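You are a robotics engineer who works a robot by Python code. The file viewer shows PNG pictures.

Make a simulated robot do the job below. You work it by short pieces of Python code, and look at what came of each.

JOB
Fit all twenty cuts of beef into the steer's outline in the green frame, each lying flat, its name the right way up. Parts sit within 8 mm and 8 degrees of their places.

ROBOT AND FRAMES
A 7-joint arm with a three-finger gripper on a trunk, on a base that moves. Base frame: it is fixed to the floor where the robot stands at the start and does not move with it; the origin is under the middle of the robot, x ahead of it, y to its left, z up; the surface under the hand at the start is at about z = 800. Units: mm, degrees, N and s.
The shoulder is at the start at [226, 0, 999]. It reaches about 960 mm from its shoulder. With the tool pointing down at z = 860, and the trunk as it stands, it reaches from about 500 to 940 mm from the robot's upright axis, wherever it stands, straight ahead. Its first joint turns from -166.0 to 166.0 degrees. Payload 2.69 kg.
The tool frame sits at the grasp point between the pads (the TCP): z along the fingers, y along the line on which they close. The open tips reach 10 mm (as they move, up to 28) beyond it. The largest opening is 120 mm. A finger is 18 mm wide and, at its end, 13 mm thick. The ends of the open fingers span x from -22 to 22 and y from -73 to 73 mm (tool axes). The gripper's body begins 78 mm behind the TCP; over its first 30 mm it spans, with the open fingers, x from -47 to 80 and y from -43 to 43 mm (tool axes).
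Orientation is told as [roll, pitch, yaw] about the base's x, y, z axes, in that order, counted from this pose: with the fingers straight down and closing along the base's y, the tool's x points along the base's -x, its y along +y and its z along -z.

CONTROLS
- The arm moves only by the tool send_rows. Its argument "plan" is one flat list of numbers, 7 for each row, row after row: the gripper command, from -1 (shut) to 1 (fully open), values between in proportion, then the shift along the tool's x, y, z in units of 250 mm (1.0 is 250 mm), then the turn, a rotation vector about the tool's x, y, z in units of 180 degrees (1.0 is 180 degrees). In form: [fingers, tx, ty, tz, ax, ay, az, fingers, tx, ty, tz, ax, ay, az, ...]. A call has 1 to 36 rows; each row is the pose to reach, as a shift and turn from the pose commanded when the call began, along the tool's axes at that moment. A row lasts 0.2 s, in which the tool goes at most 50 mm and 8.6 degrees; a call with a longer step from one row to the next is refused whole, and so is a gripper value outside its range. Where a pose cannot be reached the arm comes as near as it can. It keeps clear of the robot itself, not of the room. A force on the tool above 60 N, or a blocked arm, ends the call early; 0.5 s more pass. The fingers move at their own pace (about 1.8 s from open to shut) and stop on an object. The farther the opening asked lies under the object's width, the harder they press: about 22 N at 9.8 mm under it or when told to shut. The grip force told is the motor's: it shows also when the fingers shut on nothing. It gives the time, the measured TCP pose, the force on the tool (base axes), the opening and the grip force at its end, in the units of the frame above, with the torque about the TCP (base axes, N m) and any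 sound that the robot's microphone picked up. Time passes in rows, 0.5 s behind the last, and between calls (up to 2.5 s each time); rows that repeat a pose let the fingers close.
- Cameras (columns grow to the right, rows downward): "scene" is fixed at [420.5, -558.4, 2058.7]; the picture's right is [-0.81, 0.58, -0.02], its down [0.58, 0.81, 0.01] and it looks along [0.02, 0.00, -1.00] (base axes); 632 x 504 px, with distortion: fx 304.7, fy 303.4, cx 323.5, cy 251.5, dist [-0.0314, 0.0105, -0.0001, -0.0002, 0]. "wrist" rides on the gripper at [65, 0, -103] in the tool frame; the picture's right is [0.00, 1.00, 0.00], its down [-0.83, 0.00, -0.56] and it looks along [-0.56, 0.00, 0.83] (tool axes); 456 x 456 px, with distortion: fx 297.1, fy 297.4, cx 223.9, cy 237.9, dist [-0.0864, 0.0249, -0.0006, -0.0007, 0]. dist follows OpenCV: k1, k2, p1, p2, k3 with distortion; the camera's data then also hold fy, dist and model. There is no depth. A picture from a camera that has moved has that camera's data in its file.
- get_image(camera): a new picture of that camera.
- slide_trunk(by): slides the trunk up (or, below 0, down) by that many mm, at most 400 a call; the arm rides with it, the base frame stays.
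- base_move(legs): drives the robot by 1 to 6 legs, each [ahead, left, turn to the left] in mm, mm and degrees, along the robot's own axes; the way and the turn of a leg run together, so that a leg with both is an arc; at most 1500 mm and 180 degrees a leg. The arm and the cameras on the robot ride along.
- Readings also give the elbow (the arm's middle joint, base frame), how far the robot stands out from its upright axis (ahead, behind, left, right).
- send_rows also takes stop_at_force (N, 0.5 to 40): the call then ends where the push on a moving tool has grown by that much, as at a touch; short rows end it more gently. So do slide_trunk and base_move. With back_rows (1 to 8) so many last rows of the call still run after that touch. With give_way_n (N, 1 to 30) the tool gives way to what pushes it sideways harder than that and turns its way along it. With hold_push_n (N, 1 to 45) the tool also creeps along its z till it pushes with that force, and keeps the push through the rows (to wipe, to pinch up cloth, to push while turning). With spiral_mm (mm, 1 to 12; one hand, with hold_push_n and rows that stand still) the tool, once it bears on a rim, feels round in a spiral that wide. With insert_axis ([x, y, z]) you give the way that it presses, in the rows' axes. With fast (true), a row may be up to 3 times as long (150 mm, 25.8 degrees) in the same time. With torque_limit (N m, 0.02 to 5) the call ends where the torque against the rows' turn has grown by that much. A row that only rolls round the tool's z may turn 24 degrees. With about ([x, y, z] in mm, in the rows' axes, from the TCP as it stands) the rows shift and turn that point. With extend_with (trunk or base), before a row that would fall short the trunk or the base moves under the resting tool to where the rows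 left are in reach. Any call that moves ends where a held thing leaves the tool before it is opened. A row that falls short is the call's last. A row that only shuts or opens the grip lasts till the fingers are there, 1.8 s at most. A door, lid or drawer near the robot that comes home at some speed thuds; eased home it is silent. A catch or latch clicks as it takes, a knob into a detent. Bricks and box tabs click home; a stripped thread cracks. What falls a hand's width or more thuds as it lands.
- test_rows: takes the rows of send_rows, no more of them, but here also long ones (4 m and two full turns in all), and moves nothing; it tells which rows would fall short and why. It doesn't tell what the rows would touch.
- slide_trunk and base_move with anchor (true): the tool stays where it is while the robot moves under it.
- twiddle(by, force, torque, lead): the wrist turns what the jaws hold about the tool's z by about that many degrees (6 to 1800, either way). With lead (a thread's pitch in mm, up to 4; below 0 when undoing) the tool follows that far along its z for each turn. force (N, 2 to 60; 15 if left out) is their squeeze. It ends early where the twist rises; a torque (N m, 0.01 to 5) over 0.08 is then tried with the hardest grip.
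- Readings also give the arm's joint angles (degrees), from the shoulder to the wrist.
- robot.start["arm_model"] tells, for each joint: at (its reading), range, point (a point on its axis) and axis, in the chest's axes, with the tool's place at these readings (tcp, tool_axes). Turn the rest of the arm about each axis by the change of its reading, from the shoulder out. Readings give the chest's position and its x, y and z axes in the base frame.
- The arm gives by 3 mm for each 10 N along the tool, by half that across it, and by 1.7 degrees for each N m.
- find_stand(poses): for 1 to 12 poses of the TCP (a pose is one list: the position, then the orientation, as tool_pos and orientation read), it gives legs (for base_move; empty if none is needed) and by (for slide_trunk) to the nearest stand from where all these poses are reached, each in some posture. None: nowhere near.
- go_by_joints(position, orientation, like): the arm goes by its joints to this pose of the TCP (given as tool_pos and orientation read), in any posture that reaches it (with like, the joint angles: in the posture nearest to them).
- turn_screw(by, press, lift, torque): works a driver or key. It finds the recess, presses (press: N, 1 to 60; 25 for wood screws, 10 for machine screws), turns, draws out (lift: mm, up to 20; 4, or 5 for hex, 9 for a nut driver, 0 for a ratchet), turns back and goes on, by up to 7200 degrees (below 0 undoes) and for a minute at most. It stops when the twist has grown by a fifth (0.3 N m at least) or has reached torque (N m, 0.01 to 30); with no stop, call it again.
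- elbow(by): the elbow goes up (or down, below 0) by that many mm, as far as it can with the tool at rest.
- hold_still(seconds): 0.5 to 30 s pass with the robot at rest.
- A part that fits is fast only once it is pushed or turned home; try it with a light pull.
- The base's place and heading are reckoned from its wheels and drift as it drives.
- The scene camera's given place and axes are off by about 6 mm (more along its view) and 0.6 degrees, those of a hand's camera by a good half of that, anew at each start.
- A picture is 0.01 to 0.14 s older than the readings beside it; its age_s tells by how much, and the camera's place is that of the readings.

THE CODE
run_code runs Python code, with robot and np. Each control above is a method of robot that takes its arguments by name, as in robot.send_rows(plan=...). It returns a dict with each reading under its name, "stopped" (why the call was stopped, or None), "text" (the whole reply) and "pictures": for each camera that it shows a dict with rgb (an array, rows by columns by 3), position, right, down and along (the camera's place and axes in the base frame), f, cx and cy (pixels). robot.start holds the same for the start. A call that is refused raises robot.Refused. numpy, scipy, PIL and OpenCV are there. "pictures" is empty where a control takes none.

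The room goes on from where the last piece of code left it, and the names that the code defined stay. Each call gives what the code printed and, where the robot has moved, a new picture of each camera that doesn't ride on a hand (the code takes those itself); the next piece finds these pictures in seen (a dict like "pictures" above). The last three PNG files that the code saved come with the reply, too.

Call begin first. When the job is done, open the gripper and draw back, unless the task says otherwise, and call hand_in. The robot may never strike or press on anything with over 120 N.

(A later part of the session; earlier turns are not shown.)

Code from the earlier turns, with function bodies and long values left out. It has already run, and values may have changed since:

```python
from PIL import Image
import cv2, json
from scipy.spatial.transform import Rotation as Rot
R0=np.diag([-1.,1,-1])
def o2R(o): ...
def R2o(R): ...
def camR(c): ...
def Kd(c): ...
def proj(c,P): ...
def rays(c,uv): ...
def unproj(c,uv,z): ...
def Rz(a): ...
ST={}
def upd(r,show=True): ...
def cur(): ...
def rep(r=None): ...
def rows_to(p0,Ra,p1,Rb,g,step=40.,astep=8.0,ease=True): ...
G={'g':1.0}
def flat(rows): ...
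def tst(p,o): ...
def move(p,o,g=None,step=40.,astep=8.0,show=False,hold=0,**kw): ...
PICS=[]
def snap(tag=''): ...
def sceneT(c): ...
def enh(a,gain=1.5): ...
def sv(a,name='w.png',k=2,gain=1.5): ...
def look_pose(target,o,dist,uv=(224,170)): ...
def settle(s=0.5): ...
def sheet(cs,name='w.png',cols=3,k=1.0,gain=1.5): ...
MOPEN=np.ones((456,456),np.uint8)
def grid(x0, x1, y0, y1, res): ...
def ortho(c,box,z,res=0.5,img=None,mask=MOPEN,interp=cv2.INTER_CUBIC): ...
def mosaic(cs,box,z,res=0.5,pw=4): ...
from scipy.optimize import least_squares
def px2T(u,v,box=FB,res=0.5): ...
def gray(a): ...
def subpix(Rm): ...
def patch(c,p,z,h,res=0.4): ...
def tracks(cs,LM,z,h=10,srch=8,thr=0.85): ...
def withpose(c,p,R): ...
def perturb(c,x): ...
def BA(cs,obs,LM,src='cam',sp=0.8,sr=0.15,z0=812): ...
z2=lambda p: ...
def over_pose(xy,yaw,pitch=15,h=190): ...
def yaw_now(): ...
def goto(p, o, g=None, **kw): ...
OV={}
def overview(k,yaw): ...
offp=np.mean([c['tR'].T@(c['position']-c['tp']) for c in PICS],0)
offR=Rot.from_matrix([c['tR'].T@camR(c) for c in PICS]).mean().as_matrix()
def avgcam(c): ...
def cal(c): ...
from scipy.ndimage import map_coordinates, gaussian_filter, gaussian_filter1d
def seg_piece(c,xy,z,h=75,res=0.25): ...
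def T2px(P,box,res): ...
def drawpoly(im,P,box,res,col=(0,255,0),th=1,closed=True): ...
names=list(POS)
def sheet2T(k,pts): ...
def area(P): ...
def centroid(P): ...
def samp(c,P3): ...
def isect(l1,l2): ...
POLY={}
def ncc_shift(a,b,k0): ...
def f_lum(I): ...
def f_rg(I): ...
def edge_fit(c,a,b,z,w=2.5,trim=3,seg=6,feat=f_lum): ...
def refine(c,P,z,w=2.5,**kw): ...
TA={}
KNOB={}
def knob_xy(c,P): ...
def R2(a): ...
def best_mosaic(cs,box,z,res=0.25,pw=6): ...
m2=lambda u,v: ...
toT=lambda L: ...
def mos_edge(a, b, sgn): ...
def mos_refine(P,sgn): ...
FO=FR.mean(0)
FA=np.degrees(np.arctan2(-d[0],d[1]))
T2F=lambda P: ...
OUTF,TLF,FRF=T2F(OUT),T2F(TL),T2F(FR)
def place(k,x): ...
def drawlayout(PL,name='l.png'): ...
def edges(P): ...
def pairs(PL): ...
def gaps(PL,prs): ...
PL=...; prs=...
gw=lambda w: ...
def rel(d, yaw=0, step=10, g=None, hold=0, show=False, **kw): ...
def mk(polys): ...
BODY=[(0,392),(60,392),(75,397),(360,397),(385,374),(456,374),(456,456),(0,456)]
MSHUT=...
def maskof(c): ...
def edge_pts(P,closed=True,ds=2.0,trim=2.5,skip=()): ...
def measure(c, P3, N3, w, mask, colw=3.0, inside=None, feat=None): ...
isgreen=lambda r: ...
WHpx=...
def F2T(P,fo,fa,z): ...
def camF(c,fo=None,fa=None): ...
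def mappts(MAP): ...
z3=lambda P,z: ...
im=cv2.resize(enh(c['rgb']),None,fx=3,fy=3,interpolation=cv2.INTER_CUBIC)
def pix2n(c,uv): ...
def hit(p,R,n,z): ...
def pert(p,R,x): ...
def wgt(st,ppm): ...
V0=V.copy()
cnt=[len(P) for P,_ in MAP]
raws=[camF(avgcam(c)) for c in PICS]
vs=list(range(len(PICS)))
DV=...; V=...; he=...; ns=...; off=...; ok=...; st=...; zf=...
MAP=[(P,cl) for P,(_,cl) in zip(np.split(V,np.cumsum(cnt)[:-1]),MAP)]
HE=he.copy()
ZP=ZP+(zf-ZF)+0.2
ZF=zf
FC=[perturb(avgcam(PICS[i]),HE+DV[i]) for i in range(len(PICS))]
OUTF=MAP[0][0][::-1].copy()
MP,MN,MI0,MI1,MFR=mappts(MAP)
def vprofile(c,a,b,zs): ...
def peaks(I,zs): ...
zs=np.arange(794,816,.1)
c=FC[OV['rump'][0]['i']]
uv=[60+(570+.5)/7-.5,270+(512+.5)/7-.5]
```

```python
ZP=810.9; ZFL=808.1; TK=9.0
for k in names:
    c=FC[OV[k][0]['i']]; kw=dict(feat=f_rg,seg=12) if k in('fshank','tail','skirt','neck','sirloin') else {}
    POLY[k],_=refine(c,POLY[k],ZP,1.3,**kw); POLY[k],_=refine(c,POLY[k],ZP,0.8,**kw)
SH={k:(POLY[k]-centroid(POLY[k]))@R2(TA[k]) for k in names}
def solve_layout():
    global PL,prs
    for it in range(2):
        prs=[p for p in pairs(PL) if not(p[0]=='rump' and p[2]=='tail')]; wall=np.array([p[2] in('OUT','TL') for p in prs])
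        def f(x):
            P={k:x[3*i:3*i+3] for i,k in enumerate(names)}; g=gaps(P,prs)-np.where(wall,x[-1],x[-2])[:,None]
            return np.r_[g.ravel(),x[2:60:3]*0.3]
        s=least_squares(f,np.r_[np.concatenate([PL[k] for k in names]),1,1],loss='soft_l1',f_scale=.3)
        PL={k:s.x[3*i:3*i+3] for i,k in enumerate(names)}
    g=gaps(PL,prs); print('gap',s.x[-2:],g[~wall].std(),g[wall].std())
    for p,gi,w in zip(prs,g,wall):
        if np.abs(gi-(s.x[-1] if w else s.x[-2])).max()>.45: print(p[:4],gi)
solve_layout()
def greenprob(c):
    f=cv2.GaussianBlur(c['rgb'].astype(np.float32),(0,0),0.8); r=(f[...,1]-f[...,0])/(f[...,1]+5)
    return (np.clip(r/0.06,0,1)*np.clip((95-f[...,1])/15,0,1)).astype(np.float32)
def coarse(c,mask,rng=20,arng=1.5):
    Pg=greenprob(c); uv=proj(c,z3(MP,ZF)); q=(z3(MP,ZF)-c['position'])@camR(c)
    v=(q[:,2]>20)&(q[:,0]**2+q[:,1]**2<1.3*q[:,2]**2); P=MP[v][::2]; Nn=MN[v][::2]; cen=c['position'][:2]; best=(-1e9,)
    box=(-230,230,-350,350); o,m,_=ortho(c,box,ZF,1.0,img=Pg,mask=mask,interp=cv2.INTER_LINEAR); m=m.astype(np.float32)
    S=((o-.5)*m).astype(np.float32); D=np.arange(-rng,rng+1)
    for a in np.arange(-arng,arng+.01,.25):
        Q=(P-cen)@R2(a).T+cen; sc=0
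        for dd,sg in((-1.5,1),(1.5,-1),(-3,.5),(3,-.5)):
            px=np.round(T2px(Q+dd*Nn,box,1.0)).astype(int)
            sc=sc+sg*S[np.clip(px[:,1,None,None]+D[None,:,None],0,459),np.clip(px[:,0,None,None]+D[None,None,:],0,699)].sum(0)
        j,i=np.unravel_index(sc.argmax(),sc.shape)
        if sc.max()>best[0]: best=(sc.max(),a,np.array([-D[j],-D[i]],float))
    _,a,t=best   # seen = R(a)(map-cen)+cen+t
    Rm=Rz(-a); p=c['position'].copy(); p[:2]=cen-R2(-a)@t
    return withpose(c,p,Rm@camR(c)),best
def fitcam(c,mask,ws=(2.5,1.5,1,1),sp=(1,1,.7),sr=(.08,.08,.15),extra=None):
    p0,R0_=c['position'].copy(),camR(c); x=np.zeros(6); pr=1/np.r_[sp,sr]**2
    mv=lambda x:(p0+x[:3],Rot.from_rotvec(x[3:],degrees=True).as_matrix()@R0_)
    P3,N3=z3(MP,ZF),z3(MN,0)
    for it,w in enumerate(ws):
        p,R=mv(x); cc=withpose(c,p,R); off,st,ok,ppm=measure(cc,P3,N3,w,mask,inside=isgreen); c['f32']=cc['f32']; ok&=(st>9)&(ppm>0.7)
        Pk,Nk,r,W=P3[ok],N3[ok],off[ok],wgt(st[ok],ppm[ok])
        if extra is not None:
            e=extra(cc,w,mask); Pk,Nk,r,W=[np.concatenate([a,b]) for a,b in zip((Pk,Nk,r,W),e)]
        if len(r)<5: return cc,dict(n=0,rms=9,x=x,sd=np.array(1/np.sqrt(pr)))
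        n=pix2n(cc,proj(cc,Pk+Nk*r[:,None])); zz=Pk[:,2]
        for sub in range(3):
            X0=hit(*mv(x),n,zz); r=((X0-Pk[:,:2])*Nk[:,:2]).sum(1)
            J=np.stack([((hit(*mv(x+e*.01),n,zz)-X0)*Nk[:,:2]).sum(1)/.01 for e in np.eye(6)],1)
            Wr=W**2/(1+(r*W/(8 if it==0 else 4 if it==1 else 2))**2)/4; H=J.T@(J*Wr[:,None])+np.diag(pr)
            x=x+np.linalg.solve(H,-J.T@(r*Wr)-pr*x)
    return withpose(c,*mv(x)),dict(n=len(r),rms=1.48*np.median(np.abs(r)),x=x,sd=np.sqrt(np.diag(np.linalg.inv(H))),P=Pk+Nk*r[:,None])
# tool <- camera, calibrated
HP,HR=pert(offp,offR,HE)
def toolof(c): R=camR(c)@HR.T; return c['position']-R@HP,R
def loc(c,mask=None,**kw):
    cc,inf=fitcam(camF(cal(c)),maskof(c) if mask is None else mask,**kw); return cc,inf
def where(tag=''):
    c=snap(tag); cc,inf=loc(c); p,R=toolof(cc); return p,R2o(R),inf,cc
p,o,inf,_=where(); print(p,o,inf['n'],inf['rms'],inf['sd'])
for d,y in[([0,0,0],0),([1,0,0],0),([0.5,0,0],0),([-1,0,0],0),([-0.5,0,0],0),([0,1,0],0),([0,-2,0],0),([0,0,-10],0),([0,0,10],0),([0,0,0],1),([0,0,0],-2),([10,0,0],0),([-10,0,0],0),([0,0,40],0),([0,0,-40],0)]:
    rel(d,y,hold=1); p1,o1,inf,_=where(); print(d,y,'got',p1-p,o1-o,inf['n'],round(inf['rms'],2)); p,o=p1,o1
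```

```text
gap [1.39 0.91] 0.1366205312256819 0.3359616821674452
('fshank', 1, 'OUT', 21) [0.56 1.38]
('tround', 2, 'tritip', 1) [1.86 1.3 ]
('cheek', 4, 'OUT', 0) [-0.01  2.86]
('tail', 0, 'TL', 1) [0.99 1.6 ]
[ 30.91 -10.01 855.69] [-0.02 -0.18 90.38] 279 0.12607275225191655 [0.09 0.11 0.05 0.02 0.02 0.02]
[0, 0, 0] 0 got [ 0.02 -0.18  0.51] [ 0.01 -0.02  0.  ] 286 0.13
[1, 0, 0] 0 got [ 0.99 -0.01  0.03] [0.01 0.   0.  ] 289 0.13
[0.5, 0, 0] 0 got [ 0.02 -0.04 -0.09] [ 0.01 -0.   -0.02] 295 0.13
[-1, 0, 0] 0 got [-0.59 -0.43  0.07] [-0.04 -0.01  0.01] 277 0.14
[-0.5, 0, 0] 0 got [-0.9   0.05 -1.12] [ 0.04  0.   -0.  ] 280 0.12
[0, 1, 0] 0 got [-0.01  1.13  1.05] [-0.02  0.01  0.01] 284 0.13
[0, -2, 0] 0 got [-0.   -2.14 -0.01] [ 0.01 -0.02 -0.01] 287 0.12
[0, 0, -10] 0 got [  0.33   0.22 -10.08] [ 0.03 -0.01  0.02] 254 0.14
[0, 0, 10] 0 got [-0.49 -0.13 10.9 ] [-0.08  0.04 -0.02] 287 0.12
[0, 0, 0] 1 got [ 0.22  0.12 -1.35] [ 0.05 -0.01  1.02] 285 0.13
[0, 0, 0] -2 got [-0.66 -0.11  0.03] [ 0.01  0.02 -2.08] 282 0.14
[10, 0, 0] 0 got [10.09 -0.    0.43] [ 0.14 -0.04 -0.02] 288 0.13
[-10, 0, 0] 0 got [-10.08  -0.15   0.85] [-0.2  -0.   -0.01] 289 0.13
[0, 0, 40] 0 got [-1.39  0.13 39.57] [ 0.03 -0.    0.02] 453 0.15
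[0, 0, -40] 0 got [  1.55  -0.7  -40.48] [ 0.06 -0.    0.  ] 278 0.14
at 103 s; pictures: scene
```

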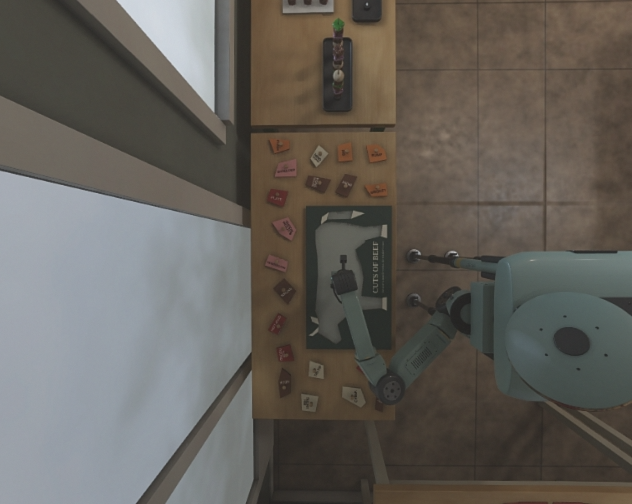

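```python
MAP[0][0][0]=V0[0]; MAP[0][0][1]=V0[1]; OUTF=MAP[0][0][::-1].copy(); MP,MN,MI0,MI1,MFR=mappts(MAP); solve_layout()
KN=np.array([8.,0])   # peg in piece axes
COL={}
for k in names:
    c=FC[OV[k][0]['i']]; P,Nn,_,_=edge_pts(POLY[k]); COL[k]=np.median(samp(c,z3(P-3*Nn,ZP)[None])[0],0)
def chroma(I): I=np.asarray(I,float)+3; return np.stack([np.log(I[...,0]/I[...,1]),np.log(I[...,1]/I[...,2])],-1)
print({k:chroma(v).round(2).tolist() for k,v in COL.items()})
BROWN=('fshank','tail','skirt','neck','sirloin')
def f_brown(I,ref):
    return np.sqrt((200*(chroma(I)-chroma(ref))[...,0])**2+(0.5*(I-ref).mean(-1))**2)
# a piece pose is (p,R): centre of its top face and its axes
def ppose(xy,a,z): return np.array([xy[0],xy[1],z],float),Rz(a)
def pang(R): return np.degrees(np.arctan2(R[1,0],R[0,0]))
def incam(c,pp): return withpose(c,pp[1].T@(c['position']-pp[0]),pp[1].T@camR(c))
def pcoarse(c,k,pp,mask,rng=8,arng=6):
    cc=incam(c,pp); box=(-100,100,-100,100); o,m,_=ortho(cc,box,0,0.5,mask=mask)
    f=cv2.GaussianBlur(o.astype(np.float32),(0,0),1.2); d=np.linalg.norm(chroma(f)-chroma(COL[k]),axis=-1); l=np.log(f.sum(-1)/COL[k].sum()+1e-3)
    S=(np.exp(-(d/0.09)**2-(l/0.6)**2)*m).astype(np.float32); P,Nn,_,_=edge_pts(SH[k],ds=2); D=np.arange(-2*rng,2*rng+1); best=(-1e9,)
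    for a in np.arange(-arng,arng+.01,1):
        sc=0
        pi=np.round(T2px((P-1.2*Nn)@R2(a).T,box,.5)).astype(int); po=np.round(T2px((P+1.2*Nn)@R2(a).T,box,.5)).astype(int)
        g=lambda A,px:A[np.clip(px[:,1,None,None]+D[None,:,None],0,399),np.clip(px[:,0,None,None]+D[None,None,:],0,399)]
        val=g(m,pi)&g(m,po); e=np.minimum(np.linalg.norm(g(f,pi)-g(f,po),axis=-1)/30,1)
        sc=((g(S,pi)*(e+0.3)-0.3*g(S,po))*val).sum(0); j,i=np.unravel_index(sc.argmax(),sc.shape)
        if sc.max()>best[0]: best=(sc.max(),a,np.array([-D[j],-D[i],0])*.5)
    return pp[0]+pp[1]@best[2],pp[1]@Rz(best[1])
def fitpiece(c,k,pp,mask,ws=(2,1.2,.8,.8),sp=(5,5,.7),sr=(.1,.1,5),prior=None,minst=7):
    P,Nn,ei,_=edge_pts(SH[k],ds=1.5); P3,N3=z3(P,0),z3(Nn,0); pr=1/np.r_[sp,sr]**2
    p0,Rp0=pp if prior is None else prior
    x=np.r_[Rp0.T@(pp[0]-p0),Rot.from_matrix(Rp0.T@pp[1]).as_rotvec(degrees=True)]
    mv=lambda x:(p0+Rp0@x[:3],Rp0@Rot.from_rotvec(x[3:],degrees=True).as_matrix())
    cp=lambda x:(lambda q:(q[1].T@(c['position']-q[0]),q[1].T@Rc))(mv(x)); Rc=camR(c); ch=chroma(COL[k])
    ins=lambda r:np.linalg.norm(chroma(r)-ch,axis=-1)<0.10+0.15*abs(ch[0])
    for it,w in enumerate(ws):
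        cc=withpose(c,*cp(x)); off,st,ok,ppm=measure(cc,P3,N3,w,mask,colw=1.5,inside=ins,feat=f_brown if k in BROWN else None); c['f32']=cc['f32']; ok&=(st>minst)&(ppm>0.6)
        if ok.sum()<6: return mv(x),dict(n=0,rms=9,x=x,ne=[],sd=np.ones(6)*9,uv=np.zeros((0,2)))
        Pk,Nk,W=P[ok],Nn[ok],wgt(st[ok],ppm[ok]); uv=proj(cc,P3[ok]+N3[ok]*off[ok,None]); n=pix2n(cc,uv)
        for sub in range(3):
            X0=hit(*cp(x),n,0); r=((X0-Pk)*Nk).sum(1)
            J=np.stack([((hit(*cp(x+e*.01),n,0)-X0)*Nk).sum(1)/.01 for e in np.eye(6)],1)
            Wr=W**2/(1+(r*W/(6 if it==0 else 3 if it==1 else 2))**2)/8; H=J.T@(J*Wr[:,None])+np.diag(pr)
            x=x+np.linalg.solve(H,-J.T@(r*Wr)-pr*x)
    good=np.abs(r)<.4
    return mv(x),dict(n=int(good.sum()),rms=round(1.48*np.median(np.abs(r)),2),x=x,ne=np.bincount(ei[ok][good],minlength=len(SH[k])).tolist(),sd=np.sqrt(np.diag(np.linalg.inv(H))),uv=uv)
def overlay(c,items=(),frame=False,k=2,pts=None):
    im=cv2.resize(enh(c['rgb']),None,fx=k,fy=k,interpolation=cv2.INTER_CUBIC); q=lambda uv:np.round(((uv+.5)*k-.5)*16).astype(np.int32)
    def dots(P3,col):
        v=(P3-c['position'])@camR(c); ok=(v[:,2]>20)&(v[:,0]**2+v[:,1]**2<1.6*v[:,2]**2)
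        for u in q(proj(c,P3[ok])): cv2.circle(im,(int(u[0]),int(u[1])),12,col,-1,cv2.LINE_AA,4)
    if frame: dots(z3(MP,ZF)[::2],(255,255,0))
    for kk,pp in items: dots(z3(edge_pts(SH[kk],ds=4,trim=0)[0],0)@pp[1].T+pp[0],(0,255,255))
    return im
TP={k:ppose(centroid(POLY[k]),TA[k],ZP) for k in names}
def pegT(pp): return pp[0]+pp[1]@np.r_[KN,0]
WO=30
k='cheek'; rel([0,0,40],step=30)
goto([*pegT(TP[k])[:2],885],[0,0,130],g=gw(WO),hold=2); rep()
c=snap('pre'); cc=cal(c); sv(c['rgb'])
```

```text
gap [1.41 0.85] 0.1351905617581286 0.2126390864862748
('fshank', 1, 'OUT', 21) [0.56 1.4 ]
('neck', 4, 'OUT', 1) [1.27 0.33]
('tail', 0, 'TL', 1) [1.   1.58]
{'flank': [0.48, 0.43], 'hshank': [0.08, 0.15], 'rib': [0.47, 0.47], 'rump': [0.47, 0.48], 'shoulder': [0.39, 0.03], 'fshank': [0.31, 0.14], 'skirt': [0.31, 0.15], 'brisket': [0.48, 0.47], 'plate': [0.7, 0.05], 'bround': [0.39, 0.04], 'tender': [0.38, 0.03], 'sirloin': [0.28, 0.15], 'strip': [0.63, 0.04], 'tround': [0.65, 0.04], 'neck': [0.29, 0.15], 'tritip': [0.07, 0.15], 'sribs': [0.07, 0.16], 'cheek': [0.07, 0.16], 'chuck': [0.6, 0.04], 'tail': [0.25, 0.11]}
t 106.7 T [579.73 402.3  883.2 ] ori [  0.2   0.1 130.3] F [0.3, -0.4, -0.2] w 30.3 0.1 q [-95.9, 98.9, 81.1, 92.0, 80.4, 98.5, 51.7] stop None
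at 107 s; pictures: scene, w.png
```

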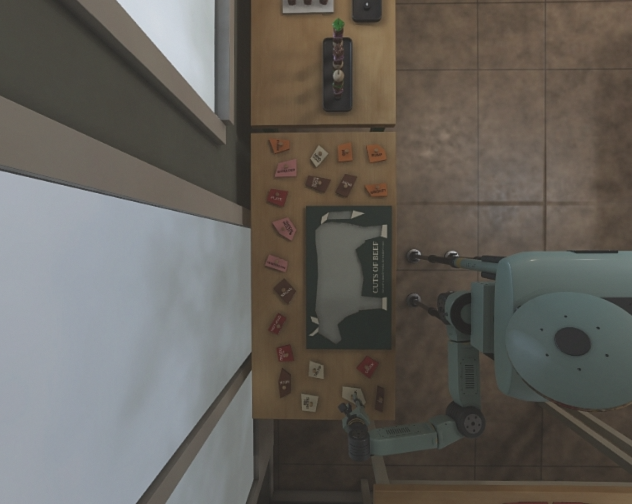

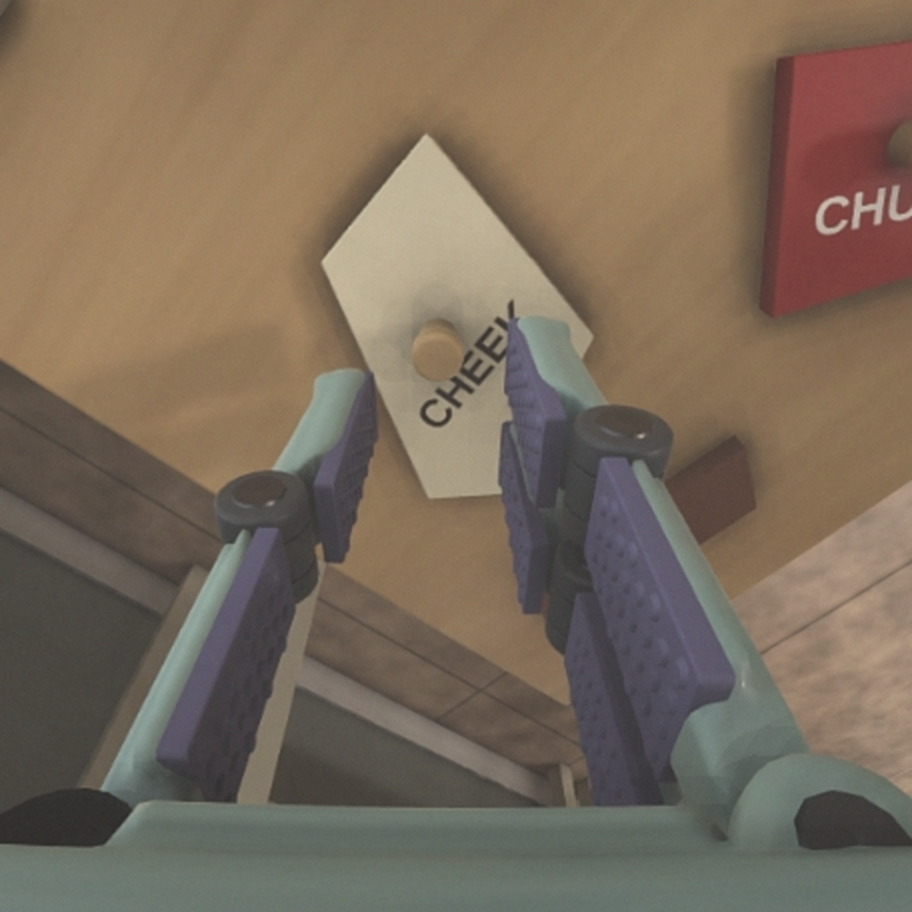

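```python
M30=mk([BODY,[(154,182),(190,181),(191,238),(176,285),(163,289),(150,308),(120,405),(48,400),(112,275),(104,245),(138,228)],[(250,155),(286,156),(306,198),(340,212),(337,240),(375,330),(410,378),(400,400),(290,400),(271,325),(257,310),(246,235)]])
def maskof(c): return MOPEN if c['w']>100 else M30 if c['w']>22 else MSHUT
def see_piece(k,rng=6,arng=4,tag='pre'):
    c=snap(tag+k); cc=cal(c); m=maskof(c)
    pp=pcoarse(cc,k,TP[k],m,rng,arng) if rng else TP[k]
    pp,inf=fitpiece(cc,k,pp,m,sp=(5,5,.8),sr=(.1,.1,5)); tp,tR=toolof(cc)
    d=pegT(pp)-tp; print(k,'peg-tcp',d,'ang %.1f'%pang(pp[1]),'n',inf['ne'],inf['rms'],'ori',R2o(tR))
    return pp,d,inf,cc
pp,d,inf,cc=see_piece(k); a=overlay(cc,[(k,pp)])
rel([d[0],d[1],d[2]+52],hold=1)
pp,d,inf,cc=see_piece(k); b=overlay(cc,[(k,pp)])
rel([d[0],d[1],0],hold=1)
rel([0,0,d[2]+31],step=3,stop_at_force=4,show=True)
pp,d,inf,cc=see_piece(k); sheet([b,overlay(cc,[(k,pp)])],cols=2,k=.8,gain=1)
```

```text
cheek peg-tcp [  1.21  -0.31 -72.23] ang 3.1 n [43, 13, 0, 39, 27] 0.04 ori [  0.15   0.16 130.34]
cheek peg-tcp [ -0.91  -1.06 -51.66] ang 3.1 n [36, 12, 1, 38, 27] 0.06 ori [  0.06   0.07 130.31]
t 110.0 T [579.85 400.06 842.4 ] ori [  0.1   0.1 130.2] F [-0.4, 0.1, -0.7] w 30.3 0.0 q [-96.3, 96.1, 84.1, 93.9, 83.4, 95.4, 51.1] stop None
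cheek peg-tcp [  0.15   0.52 -31.92] ang 3.2 n [27, 14, 0, 27, 27] 0.05 ori [  0.09   0.05 130.26]
at 110 s; pictures: scene, w.png
```

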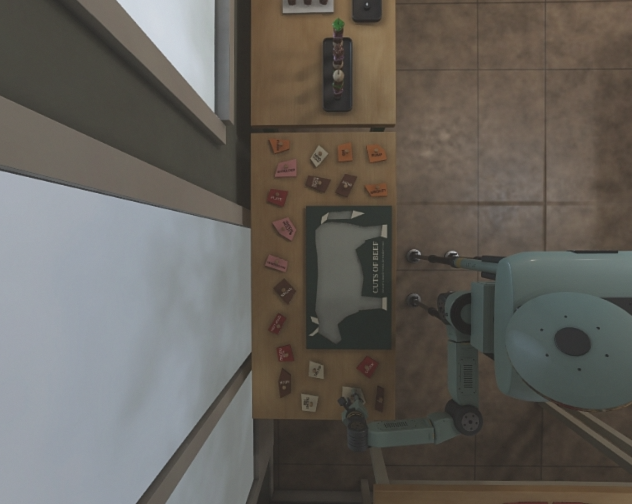

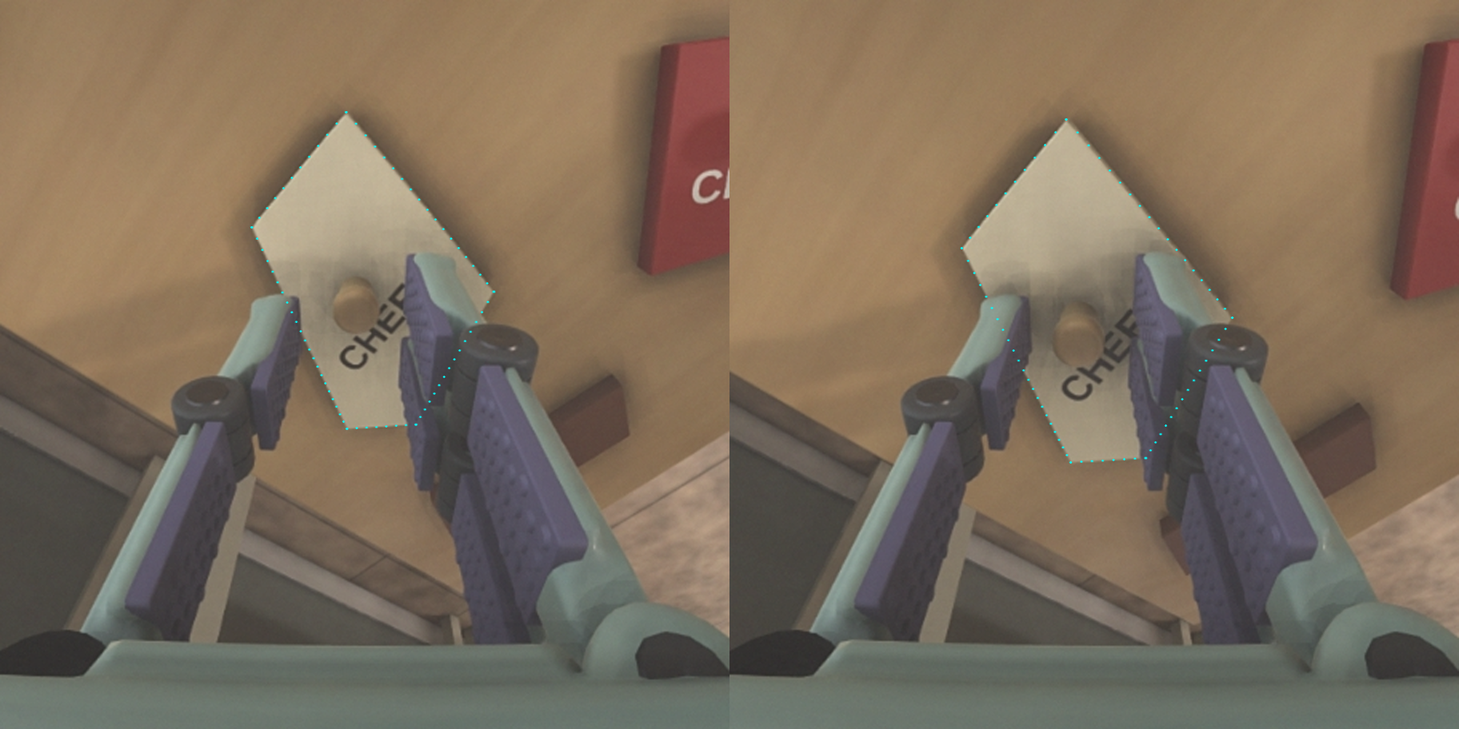

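```python
def grip(w,n=3):
    G['g']=max(-1,gw(w)); r=robot.send_rows(plan=flat([[G['g'],0,0,0,0,0,0]]*n)); upd(r,False); return r
def totool(pp,cc): tp,tR=toolof(cc); return tR.T@(pp[0]-tp),tR.T@pp[1]
def fromtool(h,cc): tp,tR=toolof(cc); return tp+tR@h[0],tR@h[1]
def hdesc(h):
    n=h[1][:,2]; return 'peg %s ang %.2f tilt(x,y) %s'%(h[0]+h[1]@np.r_[KN,0],pang(R0@h[1]),np.degrees(n[:2]))
def inhand(k,h0,rng=2,arng=4,c=None):
    c=snap('hand'+k) if c is None else c; cc=cal(c); pp=fromtool(h0,cc)
    if rng: pp=pcoarse(cc,k,pp,MSHUT,rng,arng)
    pp,inf=fitpiece(cc,k,pp,MSHUT,sp=(3,3,1.5),sr=(2,2,5)); h=totool(pp,cc)
    print('in hand',hdesc(h),inf['ne'],inf['rms'],'sd',inf['sd']); return h,inf,cc,pp
rel([0,0,-1.5],hold=1)
pp,d,inf,cc=see_piece(k,0); h0=totool(pp,cc); print(hdesc(h0))
grip(0); rep()
h1,inf,cc,pp=inhand(k,h0); a=overlay(cc,[(k,pp)])
rel([0,0,6],step=2); rel([0,0,34],step=15,hold=2,show=True)
h,inf,cc,pp=inhand(k,h1); sheet([a,overlay(cc,[(k,pp)])],cols=2,k=.8,gain=1)
```

```text
cheek peg-tcp [  0.14   0.41 -30.75] ang 3.1 n [27, 14, 0, 26, 27] 0.07 ori [  0.08   0.07 130.24]
peg [-0.26 -0.42 30.75] ang -127.12 tilt(x,y) [0.1  0.07]
t 111.9 T [580.96 401.09 840.3 ] ori [  0.1   0.1 130.2] F [-0.4, 0.2, -0.1] w 13.5 22.0 q [-96.3, 96.0, 84.2, 94.0, 83.5, 95.3, 51.1] stop None
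in hand peg [ 0.06  0.6  30.09] ang -129.93 tilt(x,y) [ 0.05 -0.6 ] [16, 7, 0, 47, 27] 0.06 sd [0.05 0.09 0.73 1.11 0.57 0.09]
t 114.0 T [581.36 401.74 881.3 ] ori [  0.1   0.1 130.2] F [0.3, 0.3, -0.5] w 13.5 21.8 q [-95.9, 99.0, 81.4, 92.3, 80.5, 98.1, 51.5] stop None
in hand peg [-0.23  1.25 29.49] ang -130.09 tilt(x,y) [-0.69  1.24] [16, 7, 0, 45, 26] 0.07 sd [0.06 0.1  0.75 1.24 0.69 0.11]
at 114 s; pictures: scene, w.png
```

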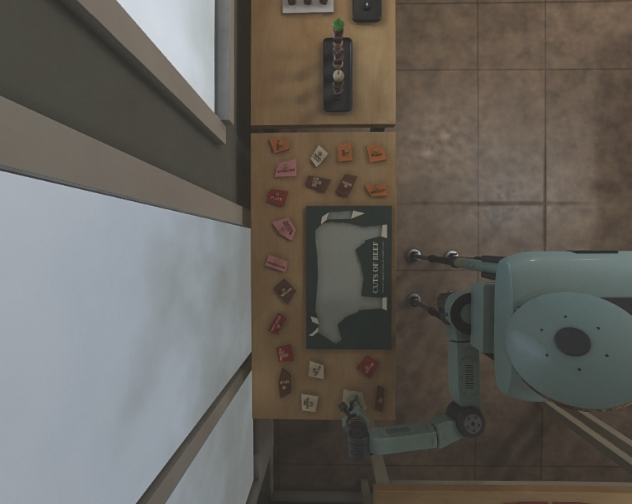

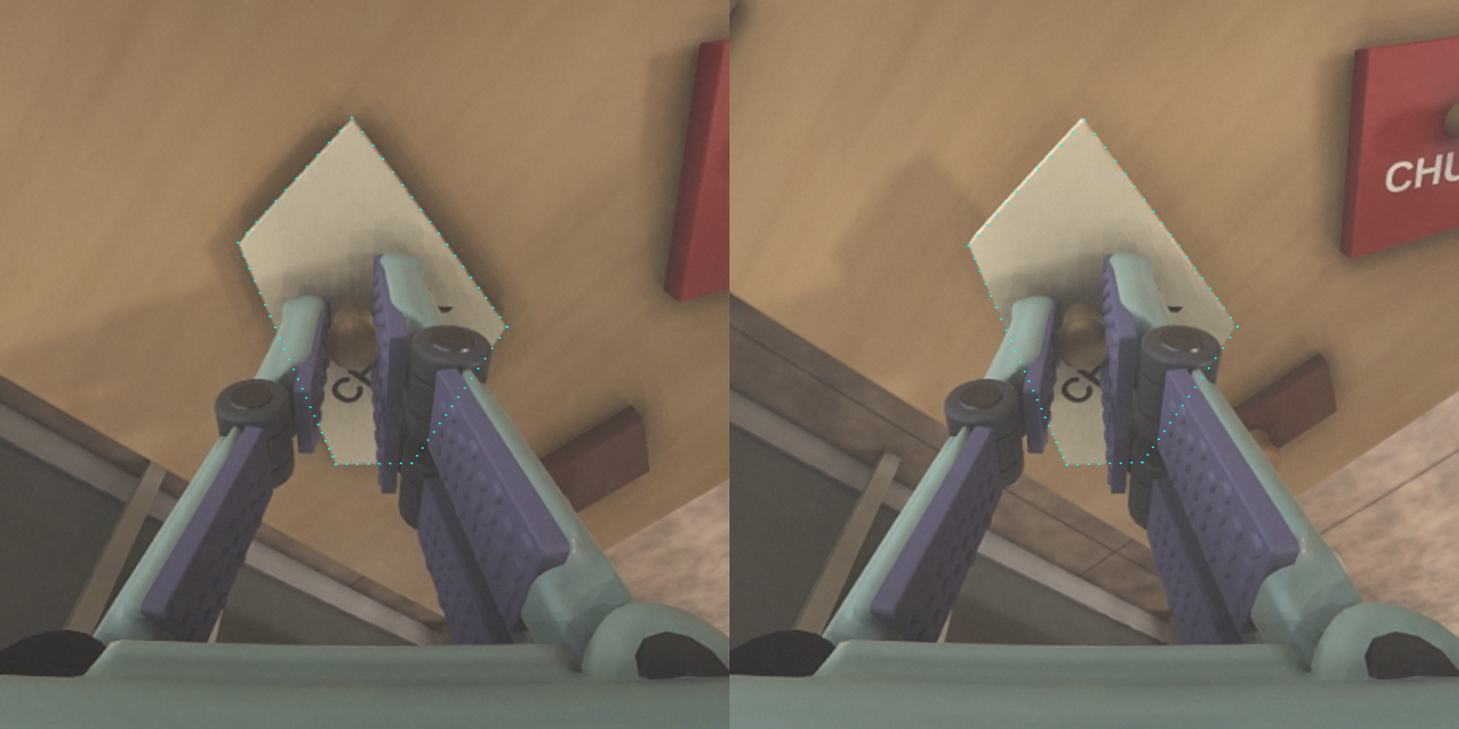

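```python
PLACED={}
def target(k,off=(0,0),da=0): return np.array([PL[k][0]+off[0],PL[k][1]+off[1],PL[k][2]+da])
def pegF(t): return t[:2]+R2(t[2])@KN
def held_mask(cc,k,pp,base):
    m=base.copy(); P=np.vstack([z3(SH[k],0),z3(SH[k],-TK)])@pp[1].T+pp[0]
    hull=cv2.convexHull(proj(cc,P).astype(np.float32)).round().astype(np.int32); cv2.fillPoly(m,[hull],0); cv2.polylines(m,[hull],True,0,3); return m
def knob_mask(cc,m,skip=None):
    m=m.copy()
    for kk,t in PLACED.items():
        if kk==skip: continue
        q=pegF(t); th=np.linspace(0,2*np.pi,12,endpoint=False); ring=q+8*np.c_[np.cos(th),np.sin(th)]
        P=np.vstack([z3(ring,ZFL+TK),z3(ring,ZFL+TK+19)]); v=(P-cc['position'])@camR(cc)
        if (v[:,2]>20).all() and (v[:,0]**2+v[:,1]**2<2*v[:,2]**2).all(): cv2.fillPoly(m,[cv2.convexHull(proj(cc,P).astype(np.float32)).round().astype(np.int32)],0)
    return m
LAST={}
def look(k,h,rng=0,sp=(1.2,1.2,.7),tilt=.7,v=True,flat_z=None):
    c=snap('look'+k); c0=camF(cal(c)); m=knob_mask(c0,held_mask(c0,k,fromtool(h,c0),MSHUT))
    if rng: c0,b=coarse(c0,m,rng)
    cc,inf=fitcam(c0,m,sp=sp,extra=EXTRA); pp0=fromtool(h,cc)
    if flat_z is None: pp,pi=fitpiece(cc,k,pp0,MSHUT,ws=(1.5,1,.8),sp=(1,1,.4),sr=(tilt,tilt,2))
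    else: pp,pi=fitpiece(cc,k,ppose(pp0[0],pang(pp0[1]),flat_z),MSHUT,ws=(1.5,1,.8),sp=(2,2,.15),sr=(.15,.15,3))
    t=np.r_[pp[0][:2],pang(pp[1])]; bot=(z3(SH[k],-TK)@pp[1].T+pp[0])[:,2]
    LAST.update(cc=cc,pp=pp,inf=inf,pi=pi,t=t,bot=bot,h=totool(pp,cc),c=c)
    if v: print(' d',t-PL[k],'bottom-floor %.1f..%.1f'%(bot.min()-ZFL,bot.max()-ZFL),'cam',inf['n'],round(inf['rms'],2),inf['x'][:3],'pc',pi['ne'],pi['rms'],pi['x'][:3],'Fz',ST['ft_force'][2])
    return t,bot.mean()-ZFL
EXTRA=None
def relF(d,yaw=0,**kw): return rel(Rz(FA)@np.array(d,float),yaw,**kw)
def carry(k,h,t,z=875,yaw_ref=None):
    # tool pose (T axes) that puts the held piece at t
    yaw=t[2]+FA-pang(R0@h[1]); y0=yaw_now() if yaw_ref is None else yaw_ref; yaw+=360*np.round((y0-yaw)/360)
    p=F2T([pegF(t)],FO,FA,z)[0]; return p,[0,0,yaw]
def step_to(t,t_now,dz,**kw):
    d=pegF(t)-pegF(t_now); return relF([d[0],d[1],dz],t[2]-t_now[2],**kw)
def showlast(name='w.png',kk=2): Image.fromarray(overlay(LAST['cc'],[(k,LAST['pp'])],True,kk)).save(name)
h=(h[0]+np.array([0,0,.6]),h[1]); tg=target(k)
p,o=carry(k,h,tg,z=880); print(p,o); goto(p,o,hold=2)
t,hz=look(k,h); step_to(tg,t,20-hz,hold=1)
t,hz=look(k,h); step_to(tg,t,14-hz,hold=1,step=3)
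t,hz=look(k,h); showlast()
```

```text
[677.03 132.3  880.  ] [0, 0, np.float64(129.2313411798607)]
 d [-0.17  0.23  0.31] bottom-floor 34.0..35.6 cam 209 0.1 [ 0.35 -0.34  0.5 ] pc [16, 7, 1, 47, 27] 0.07 [ 0.79 -0.23  0.4 ] Fz 0.1
 d [ 0.11 -0.98 -0.33] bottom-floor 18.3..19.8 cam 215 0.08 [1.16 0.05 0.57] pc [16, 7, 1, 47, 27] 0.05 [ 0.75 -0.14  0.35] Fz 0.0
 d [-0.11  0.03  0.19] bottom-floor 12.9..14.2 cam 216 0.08 [ 0.53 -0.2   0.97] pc [16, 7, 1, 47, 27] 0.06 [ 0.73 -0.1   0.33] Fz -0.6
at 118 s; pictures: scene, w.png
```

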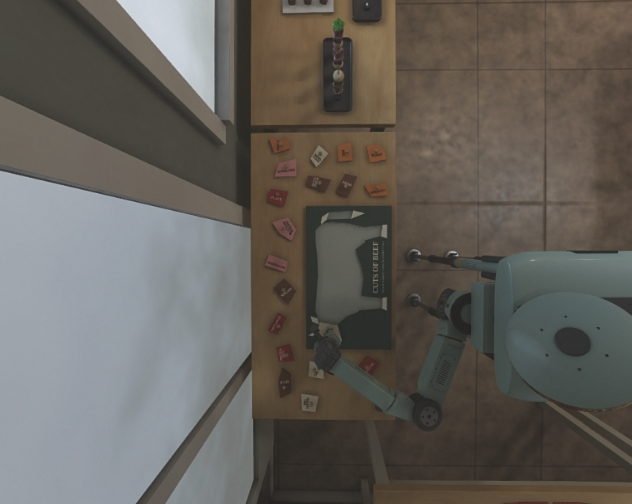

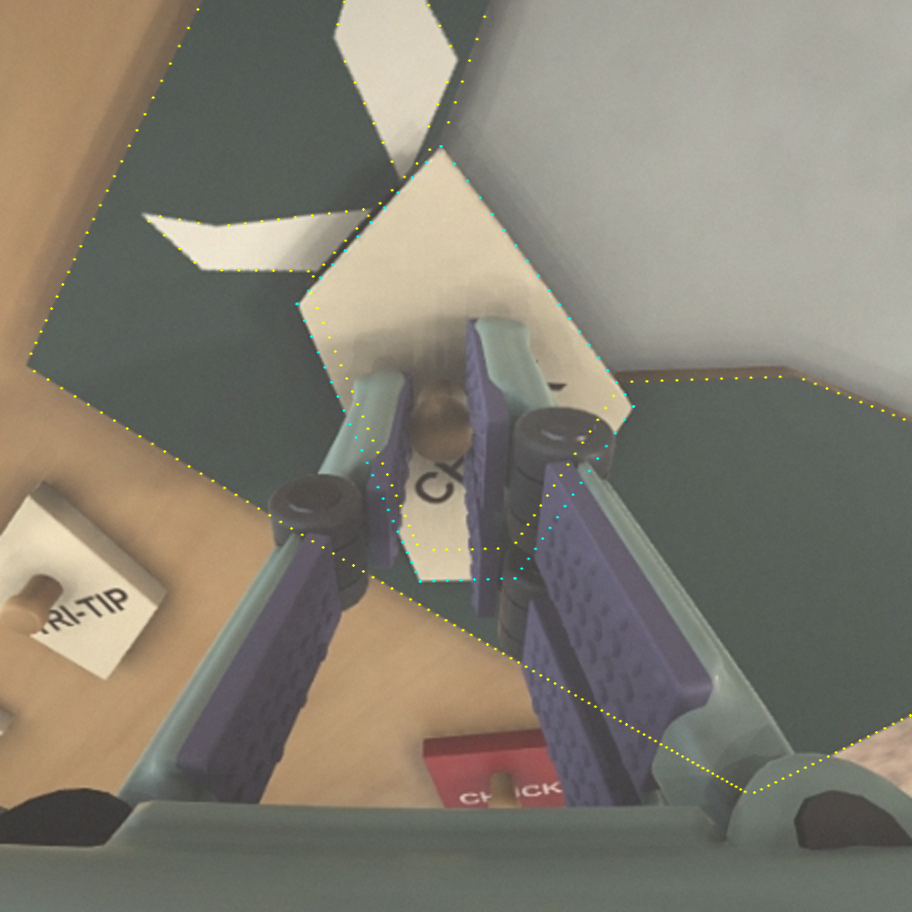

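```python
h=LAST['h']; print(hdesc(h))
step_to(tg,t,10.3-hz,hold=1,step=1.5)
t,hz=look(k,h)
r=step_to(tg,t,-5,step=0.6,stop_at_force=3)
t,hz=look(k,h); showlast()
```

```text
peg [ 0.31  0.75 29.84] ang -129.99 tilt(x,y) [0.12 1.01]
 d [ 0.01 -0.35  0.2 ] bottom-floor 9.3..10.5 cam 216 0.08 [ 0.25 -0.3   0.9 ] pc [16, 7, 1, 47, 27] 0.05 [-0.02  0.02  0.06] Fz 0.6
 d [-0.05 -0.28 -0.3 ] bottom-floor 3.7..5.0 cam 216 0.07 [ 0.29 -0.63  0.31] pc [16, 7, 0, 47, 27] 0.07 [-0.07  0.07 -0.1 ] Fz -0.2
at 121 s; pictures: scene, w.png
```

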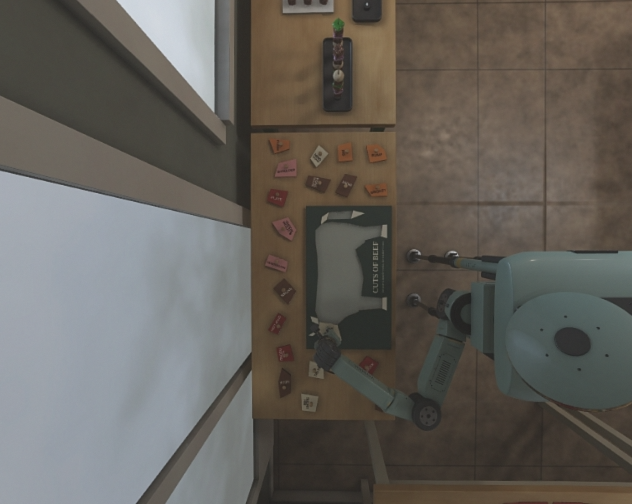

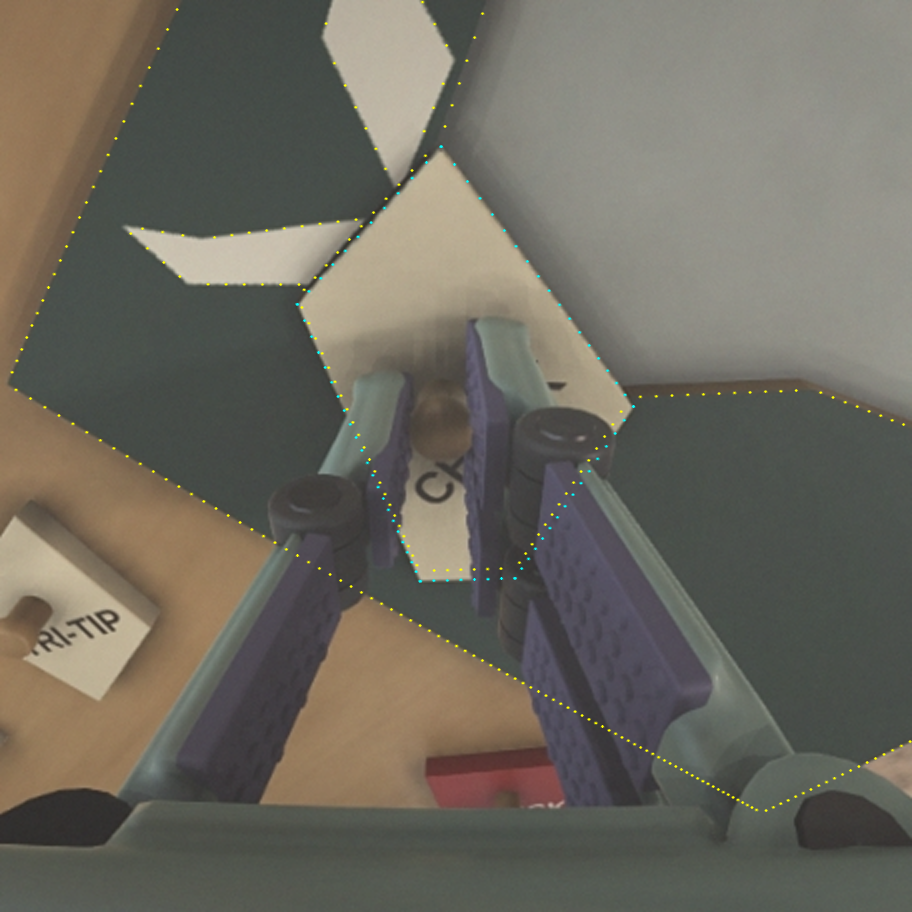

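```python
r=relF([0,0.5,-6.5],step=0.5,stop_at_force=3,show=True)
t,hz=look(k,h)
def check(ks,c=None,v=True,rng=0):
    c=snap('chk') if c is None else c; c0=camF(cal(c)); m=knob_mask(c0,maskof(c))
    if rng: c0,_=coarse(c0,m,rng)
    cc,inf=fitcam(c0,m,extra=EXTRA); items=[]; out={}
    for kk in ks:
        t=PLACED[kk]; pp,pi=fitpiece(cc,kk,ppose(t,t[2],ZFL+TK),m,ws=(2,1.2,.8,.8),sp=(3,3,.15),sr=(.1,.1,3))
        p2,pi2=fitpiece(cc,kk,pp,m,ws=(.8,.8),sp=(3,3,3),sr=(3,3,3))
        items.append((kk,pp)); out[kk]=(np.r_[pp[0][:2],pang(pp[1])],pi)
        if v: print(' check',kk,out[kk][0]-PL[kk],pi['ne'],pi['rms'],'free z,tilt',pi2['x'][2:5],'sd',pi2['sd'][2:5])
    LAST.update(chk=cc,items=items); return out,cc,items
PLACED[k]=t.copy()
grip(WO,4); rel([0,0,25],step=5); rel([0,0,30],step=15,hold=1)
out,cc,items=check([k]); PLACED[k]=out[k][0]; Image.fromarray(overlay(cc,items,True)).save('w.png')
```

```text
t 123.3 T [677.38 133.35 849.6 ] ori [ -0.1  -0.2 128.9] F [1.2, 0.1, -0.1] w 13.5 22.3 q [-72.0, 100.9, 85.0, 108.4, 78.2, 91.4, 13.8] stop stopped in row 11: the force on the tool changed by as much as was asked; the commanded pose now lies on the row's line, as far along as the tool got
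 d [-0.01 -0.36 -0.37] bottom-floor 1.4..2.7 cam 215 0.07 [ 0.45 -0.35 -0.4 ] pc [16, 7, 0, 47, 27] 0.07 [-0.16  0.01 -0.22] Fz -0.1
 check cheek [ 0.13  0.17 -0.76] [43, 0, 0, 38, 27] 0.22 free z,tilt [ 1.87  0.87 -0.71] sd [0.62 1.06 0.49]
at 127 s; pictures: scene, w.png
```

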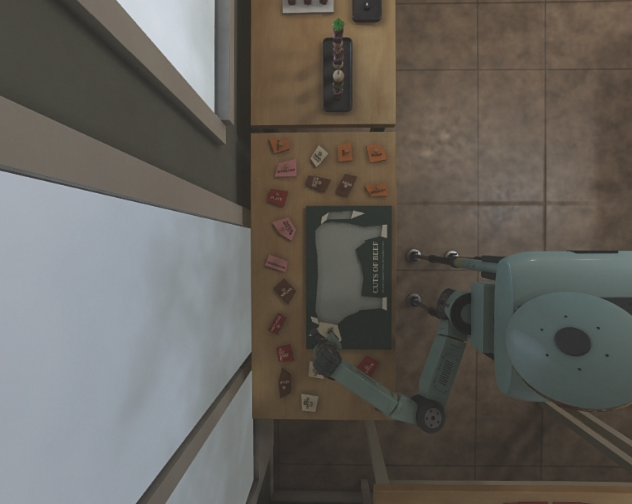

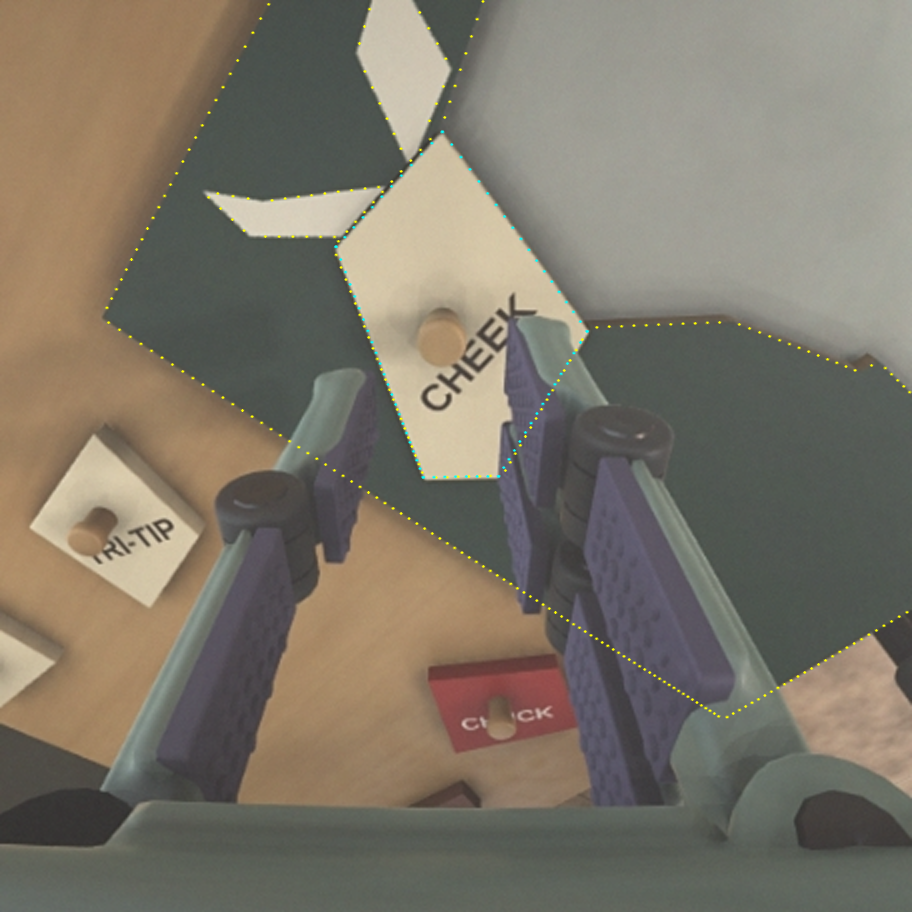

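```python
cs=[]
for p,o in[([670,30,875],[0,0,90]),([640,100,900],[0,0,20])]:
    goto(p,o,g=1,hold=2); c=snap('obl'); cc,inf=loc(c); cs.append(cc); print(inf['n'],inf['rms'],inf['x'])
cs.append(LAST['chk'])
P=SH['cheek']@R2(PLACED['cheek'][2]).T+PLACED['cheek'][:2]
for z in(817,818,819,820):
    o=[fitpiece(cc,'cheek',ppose(PLACED['cheek'],PLACED['cheek'][2],z),maskof(cc),sp=(3,3,.01),sr=(.01,.01,3)) for cc in cs]
    print(z,[(np.r_[q[0][0][:2],pang(q[0][1])]-PL['cheek'],q[1]['rms']) for q in o])
zs=np.arange(800,826,.1); cc=cs[0]
P,_=refine(cs[2],P,818.6,1.5)
for f0,f1 in[(0,.5),(.5,1)]:
    a,b=P[3],P[4]; print(peaks(vprofile(cc,a+(b-a)*f0,a+(b-a)*f1,zs),zs))
sv(cs[0]['rgb'][180:400,110:340],'w.png',5)
```

```text
314 0.16430344756692378 [ 0.92 -1.25  0.12  0.11  0.06  0.1 ]
393 0.14161154700103326 [-0.85 -0.15 -0.19 -0.03 -0.04 -0.02]
817 [(array([-0.35,  1.37,  0.81]), np.float64(0.49)), (array([ 0.17,  0.99, -0.67]), np.float64(0.38)), (array([ 0.14,  0.21, -0.82]), np.float64(0.26))]
818 [(array([-0.57,  0.72,  0.26]), np.float64(0.41)), (array([-0.02,  0.45, -0.43]), np.float64(0.23)), (array([ 0.06,  0.11, -0.63]), np.float64(0.22))]
819 [(array([-0.56, -0.03, -0.2 ]), np.float64(0.21)), (array([-0.34,  0.04, -0.35]), np.float64(0.07)), (array([ 0.  , -0.05, -0.48]), np.float64(0.12))]
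820 [(array([-0.49, -1.04, -0.33]), np.float64(0.14)), (array([-0.59, -0.35, -0.21]), np.float64(0.26)), (array([ 0.  , -0.25, -0.38]), np.float64(0.06))]
[(np.float64(818.9), np.float32(36.5))]
[(np.float64(810.1), np.float32(9.8)), (np.float64(819.0), np.float32(36.3))]
at 131 s; pictures: scene, w.png
```

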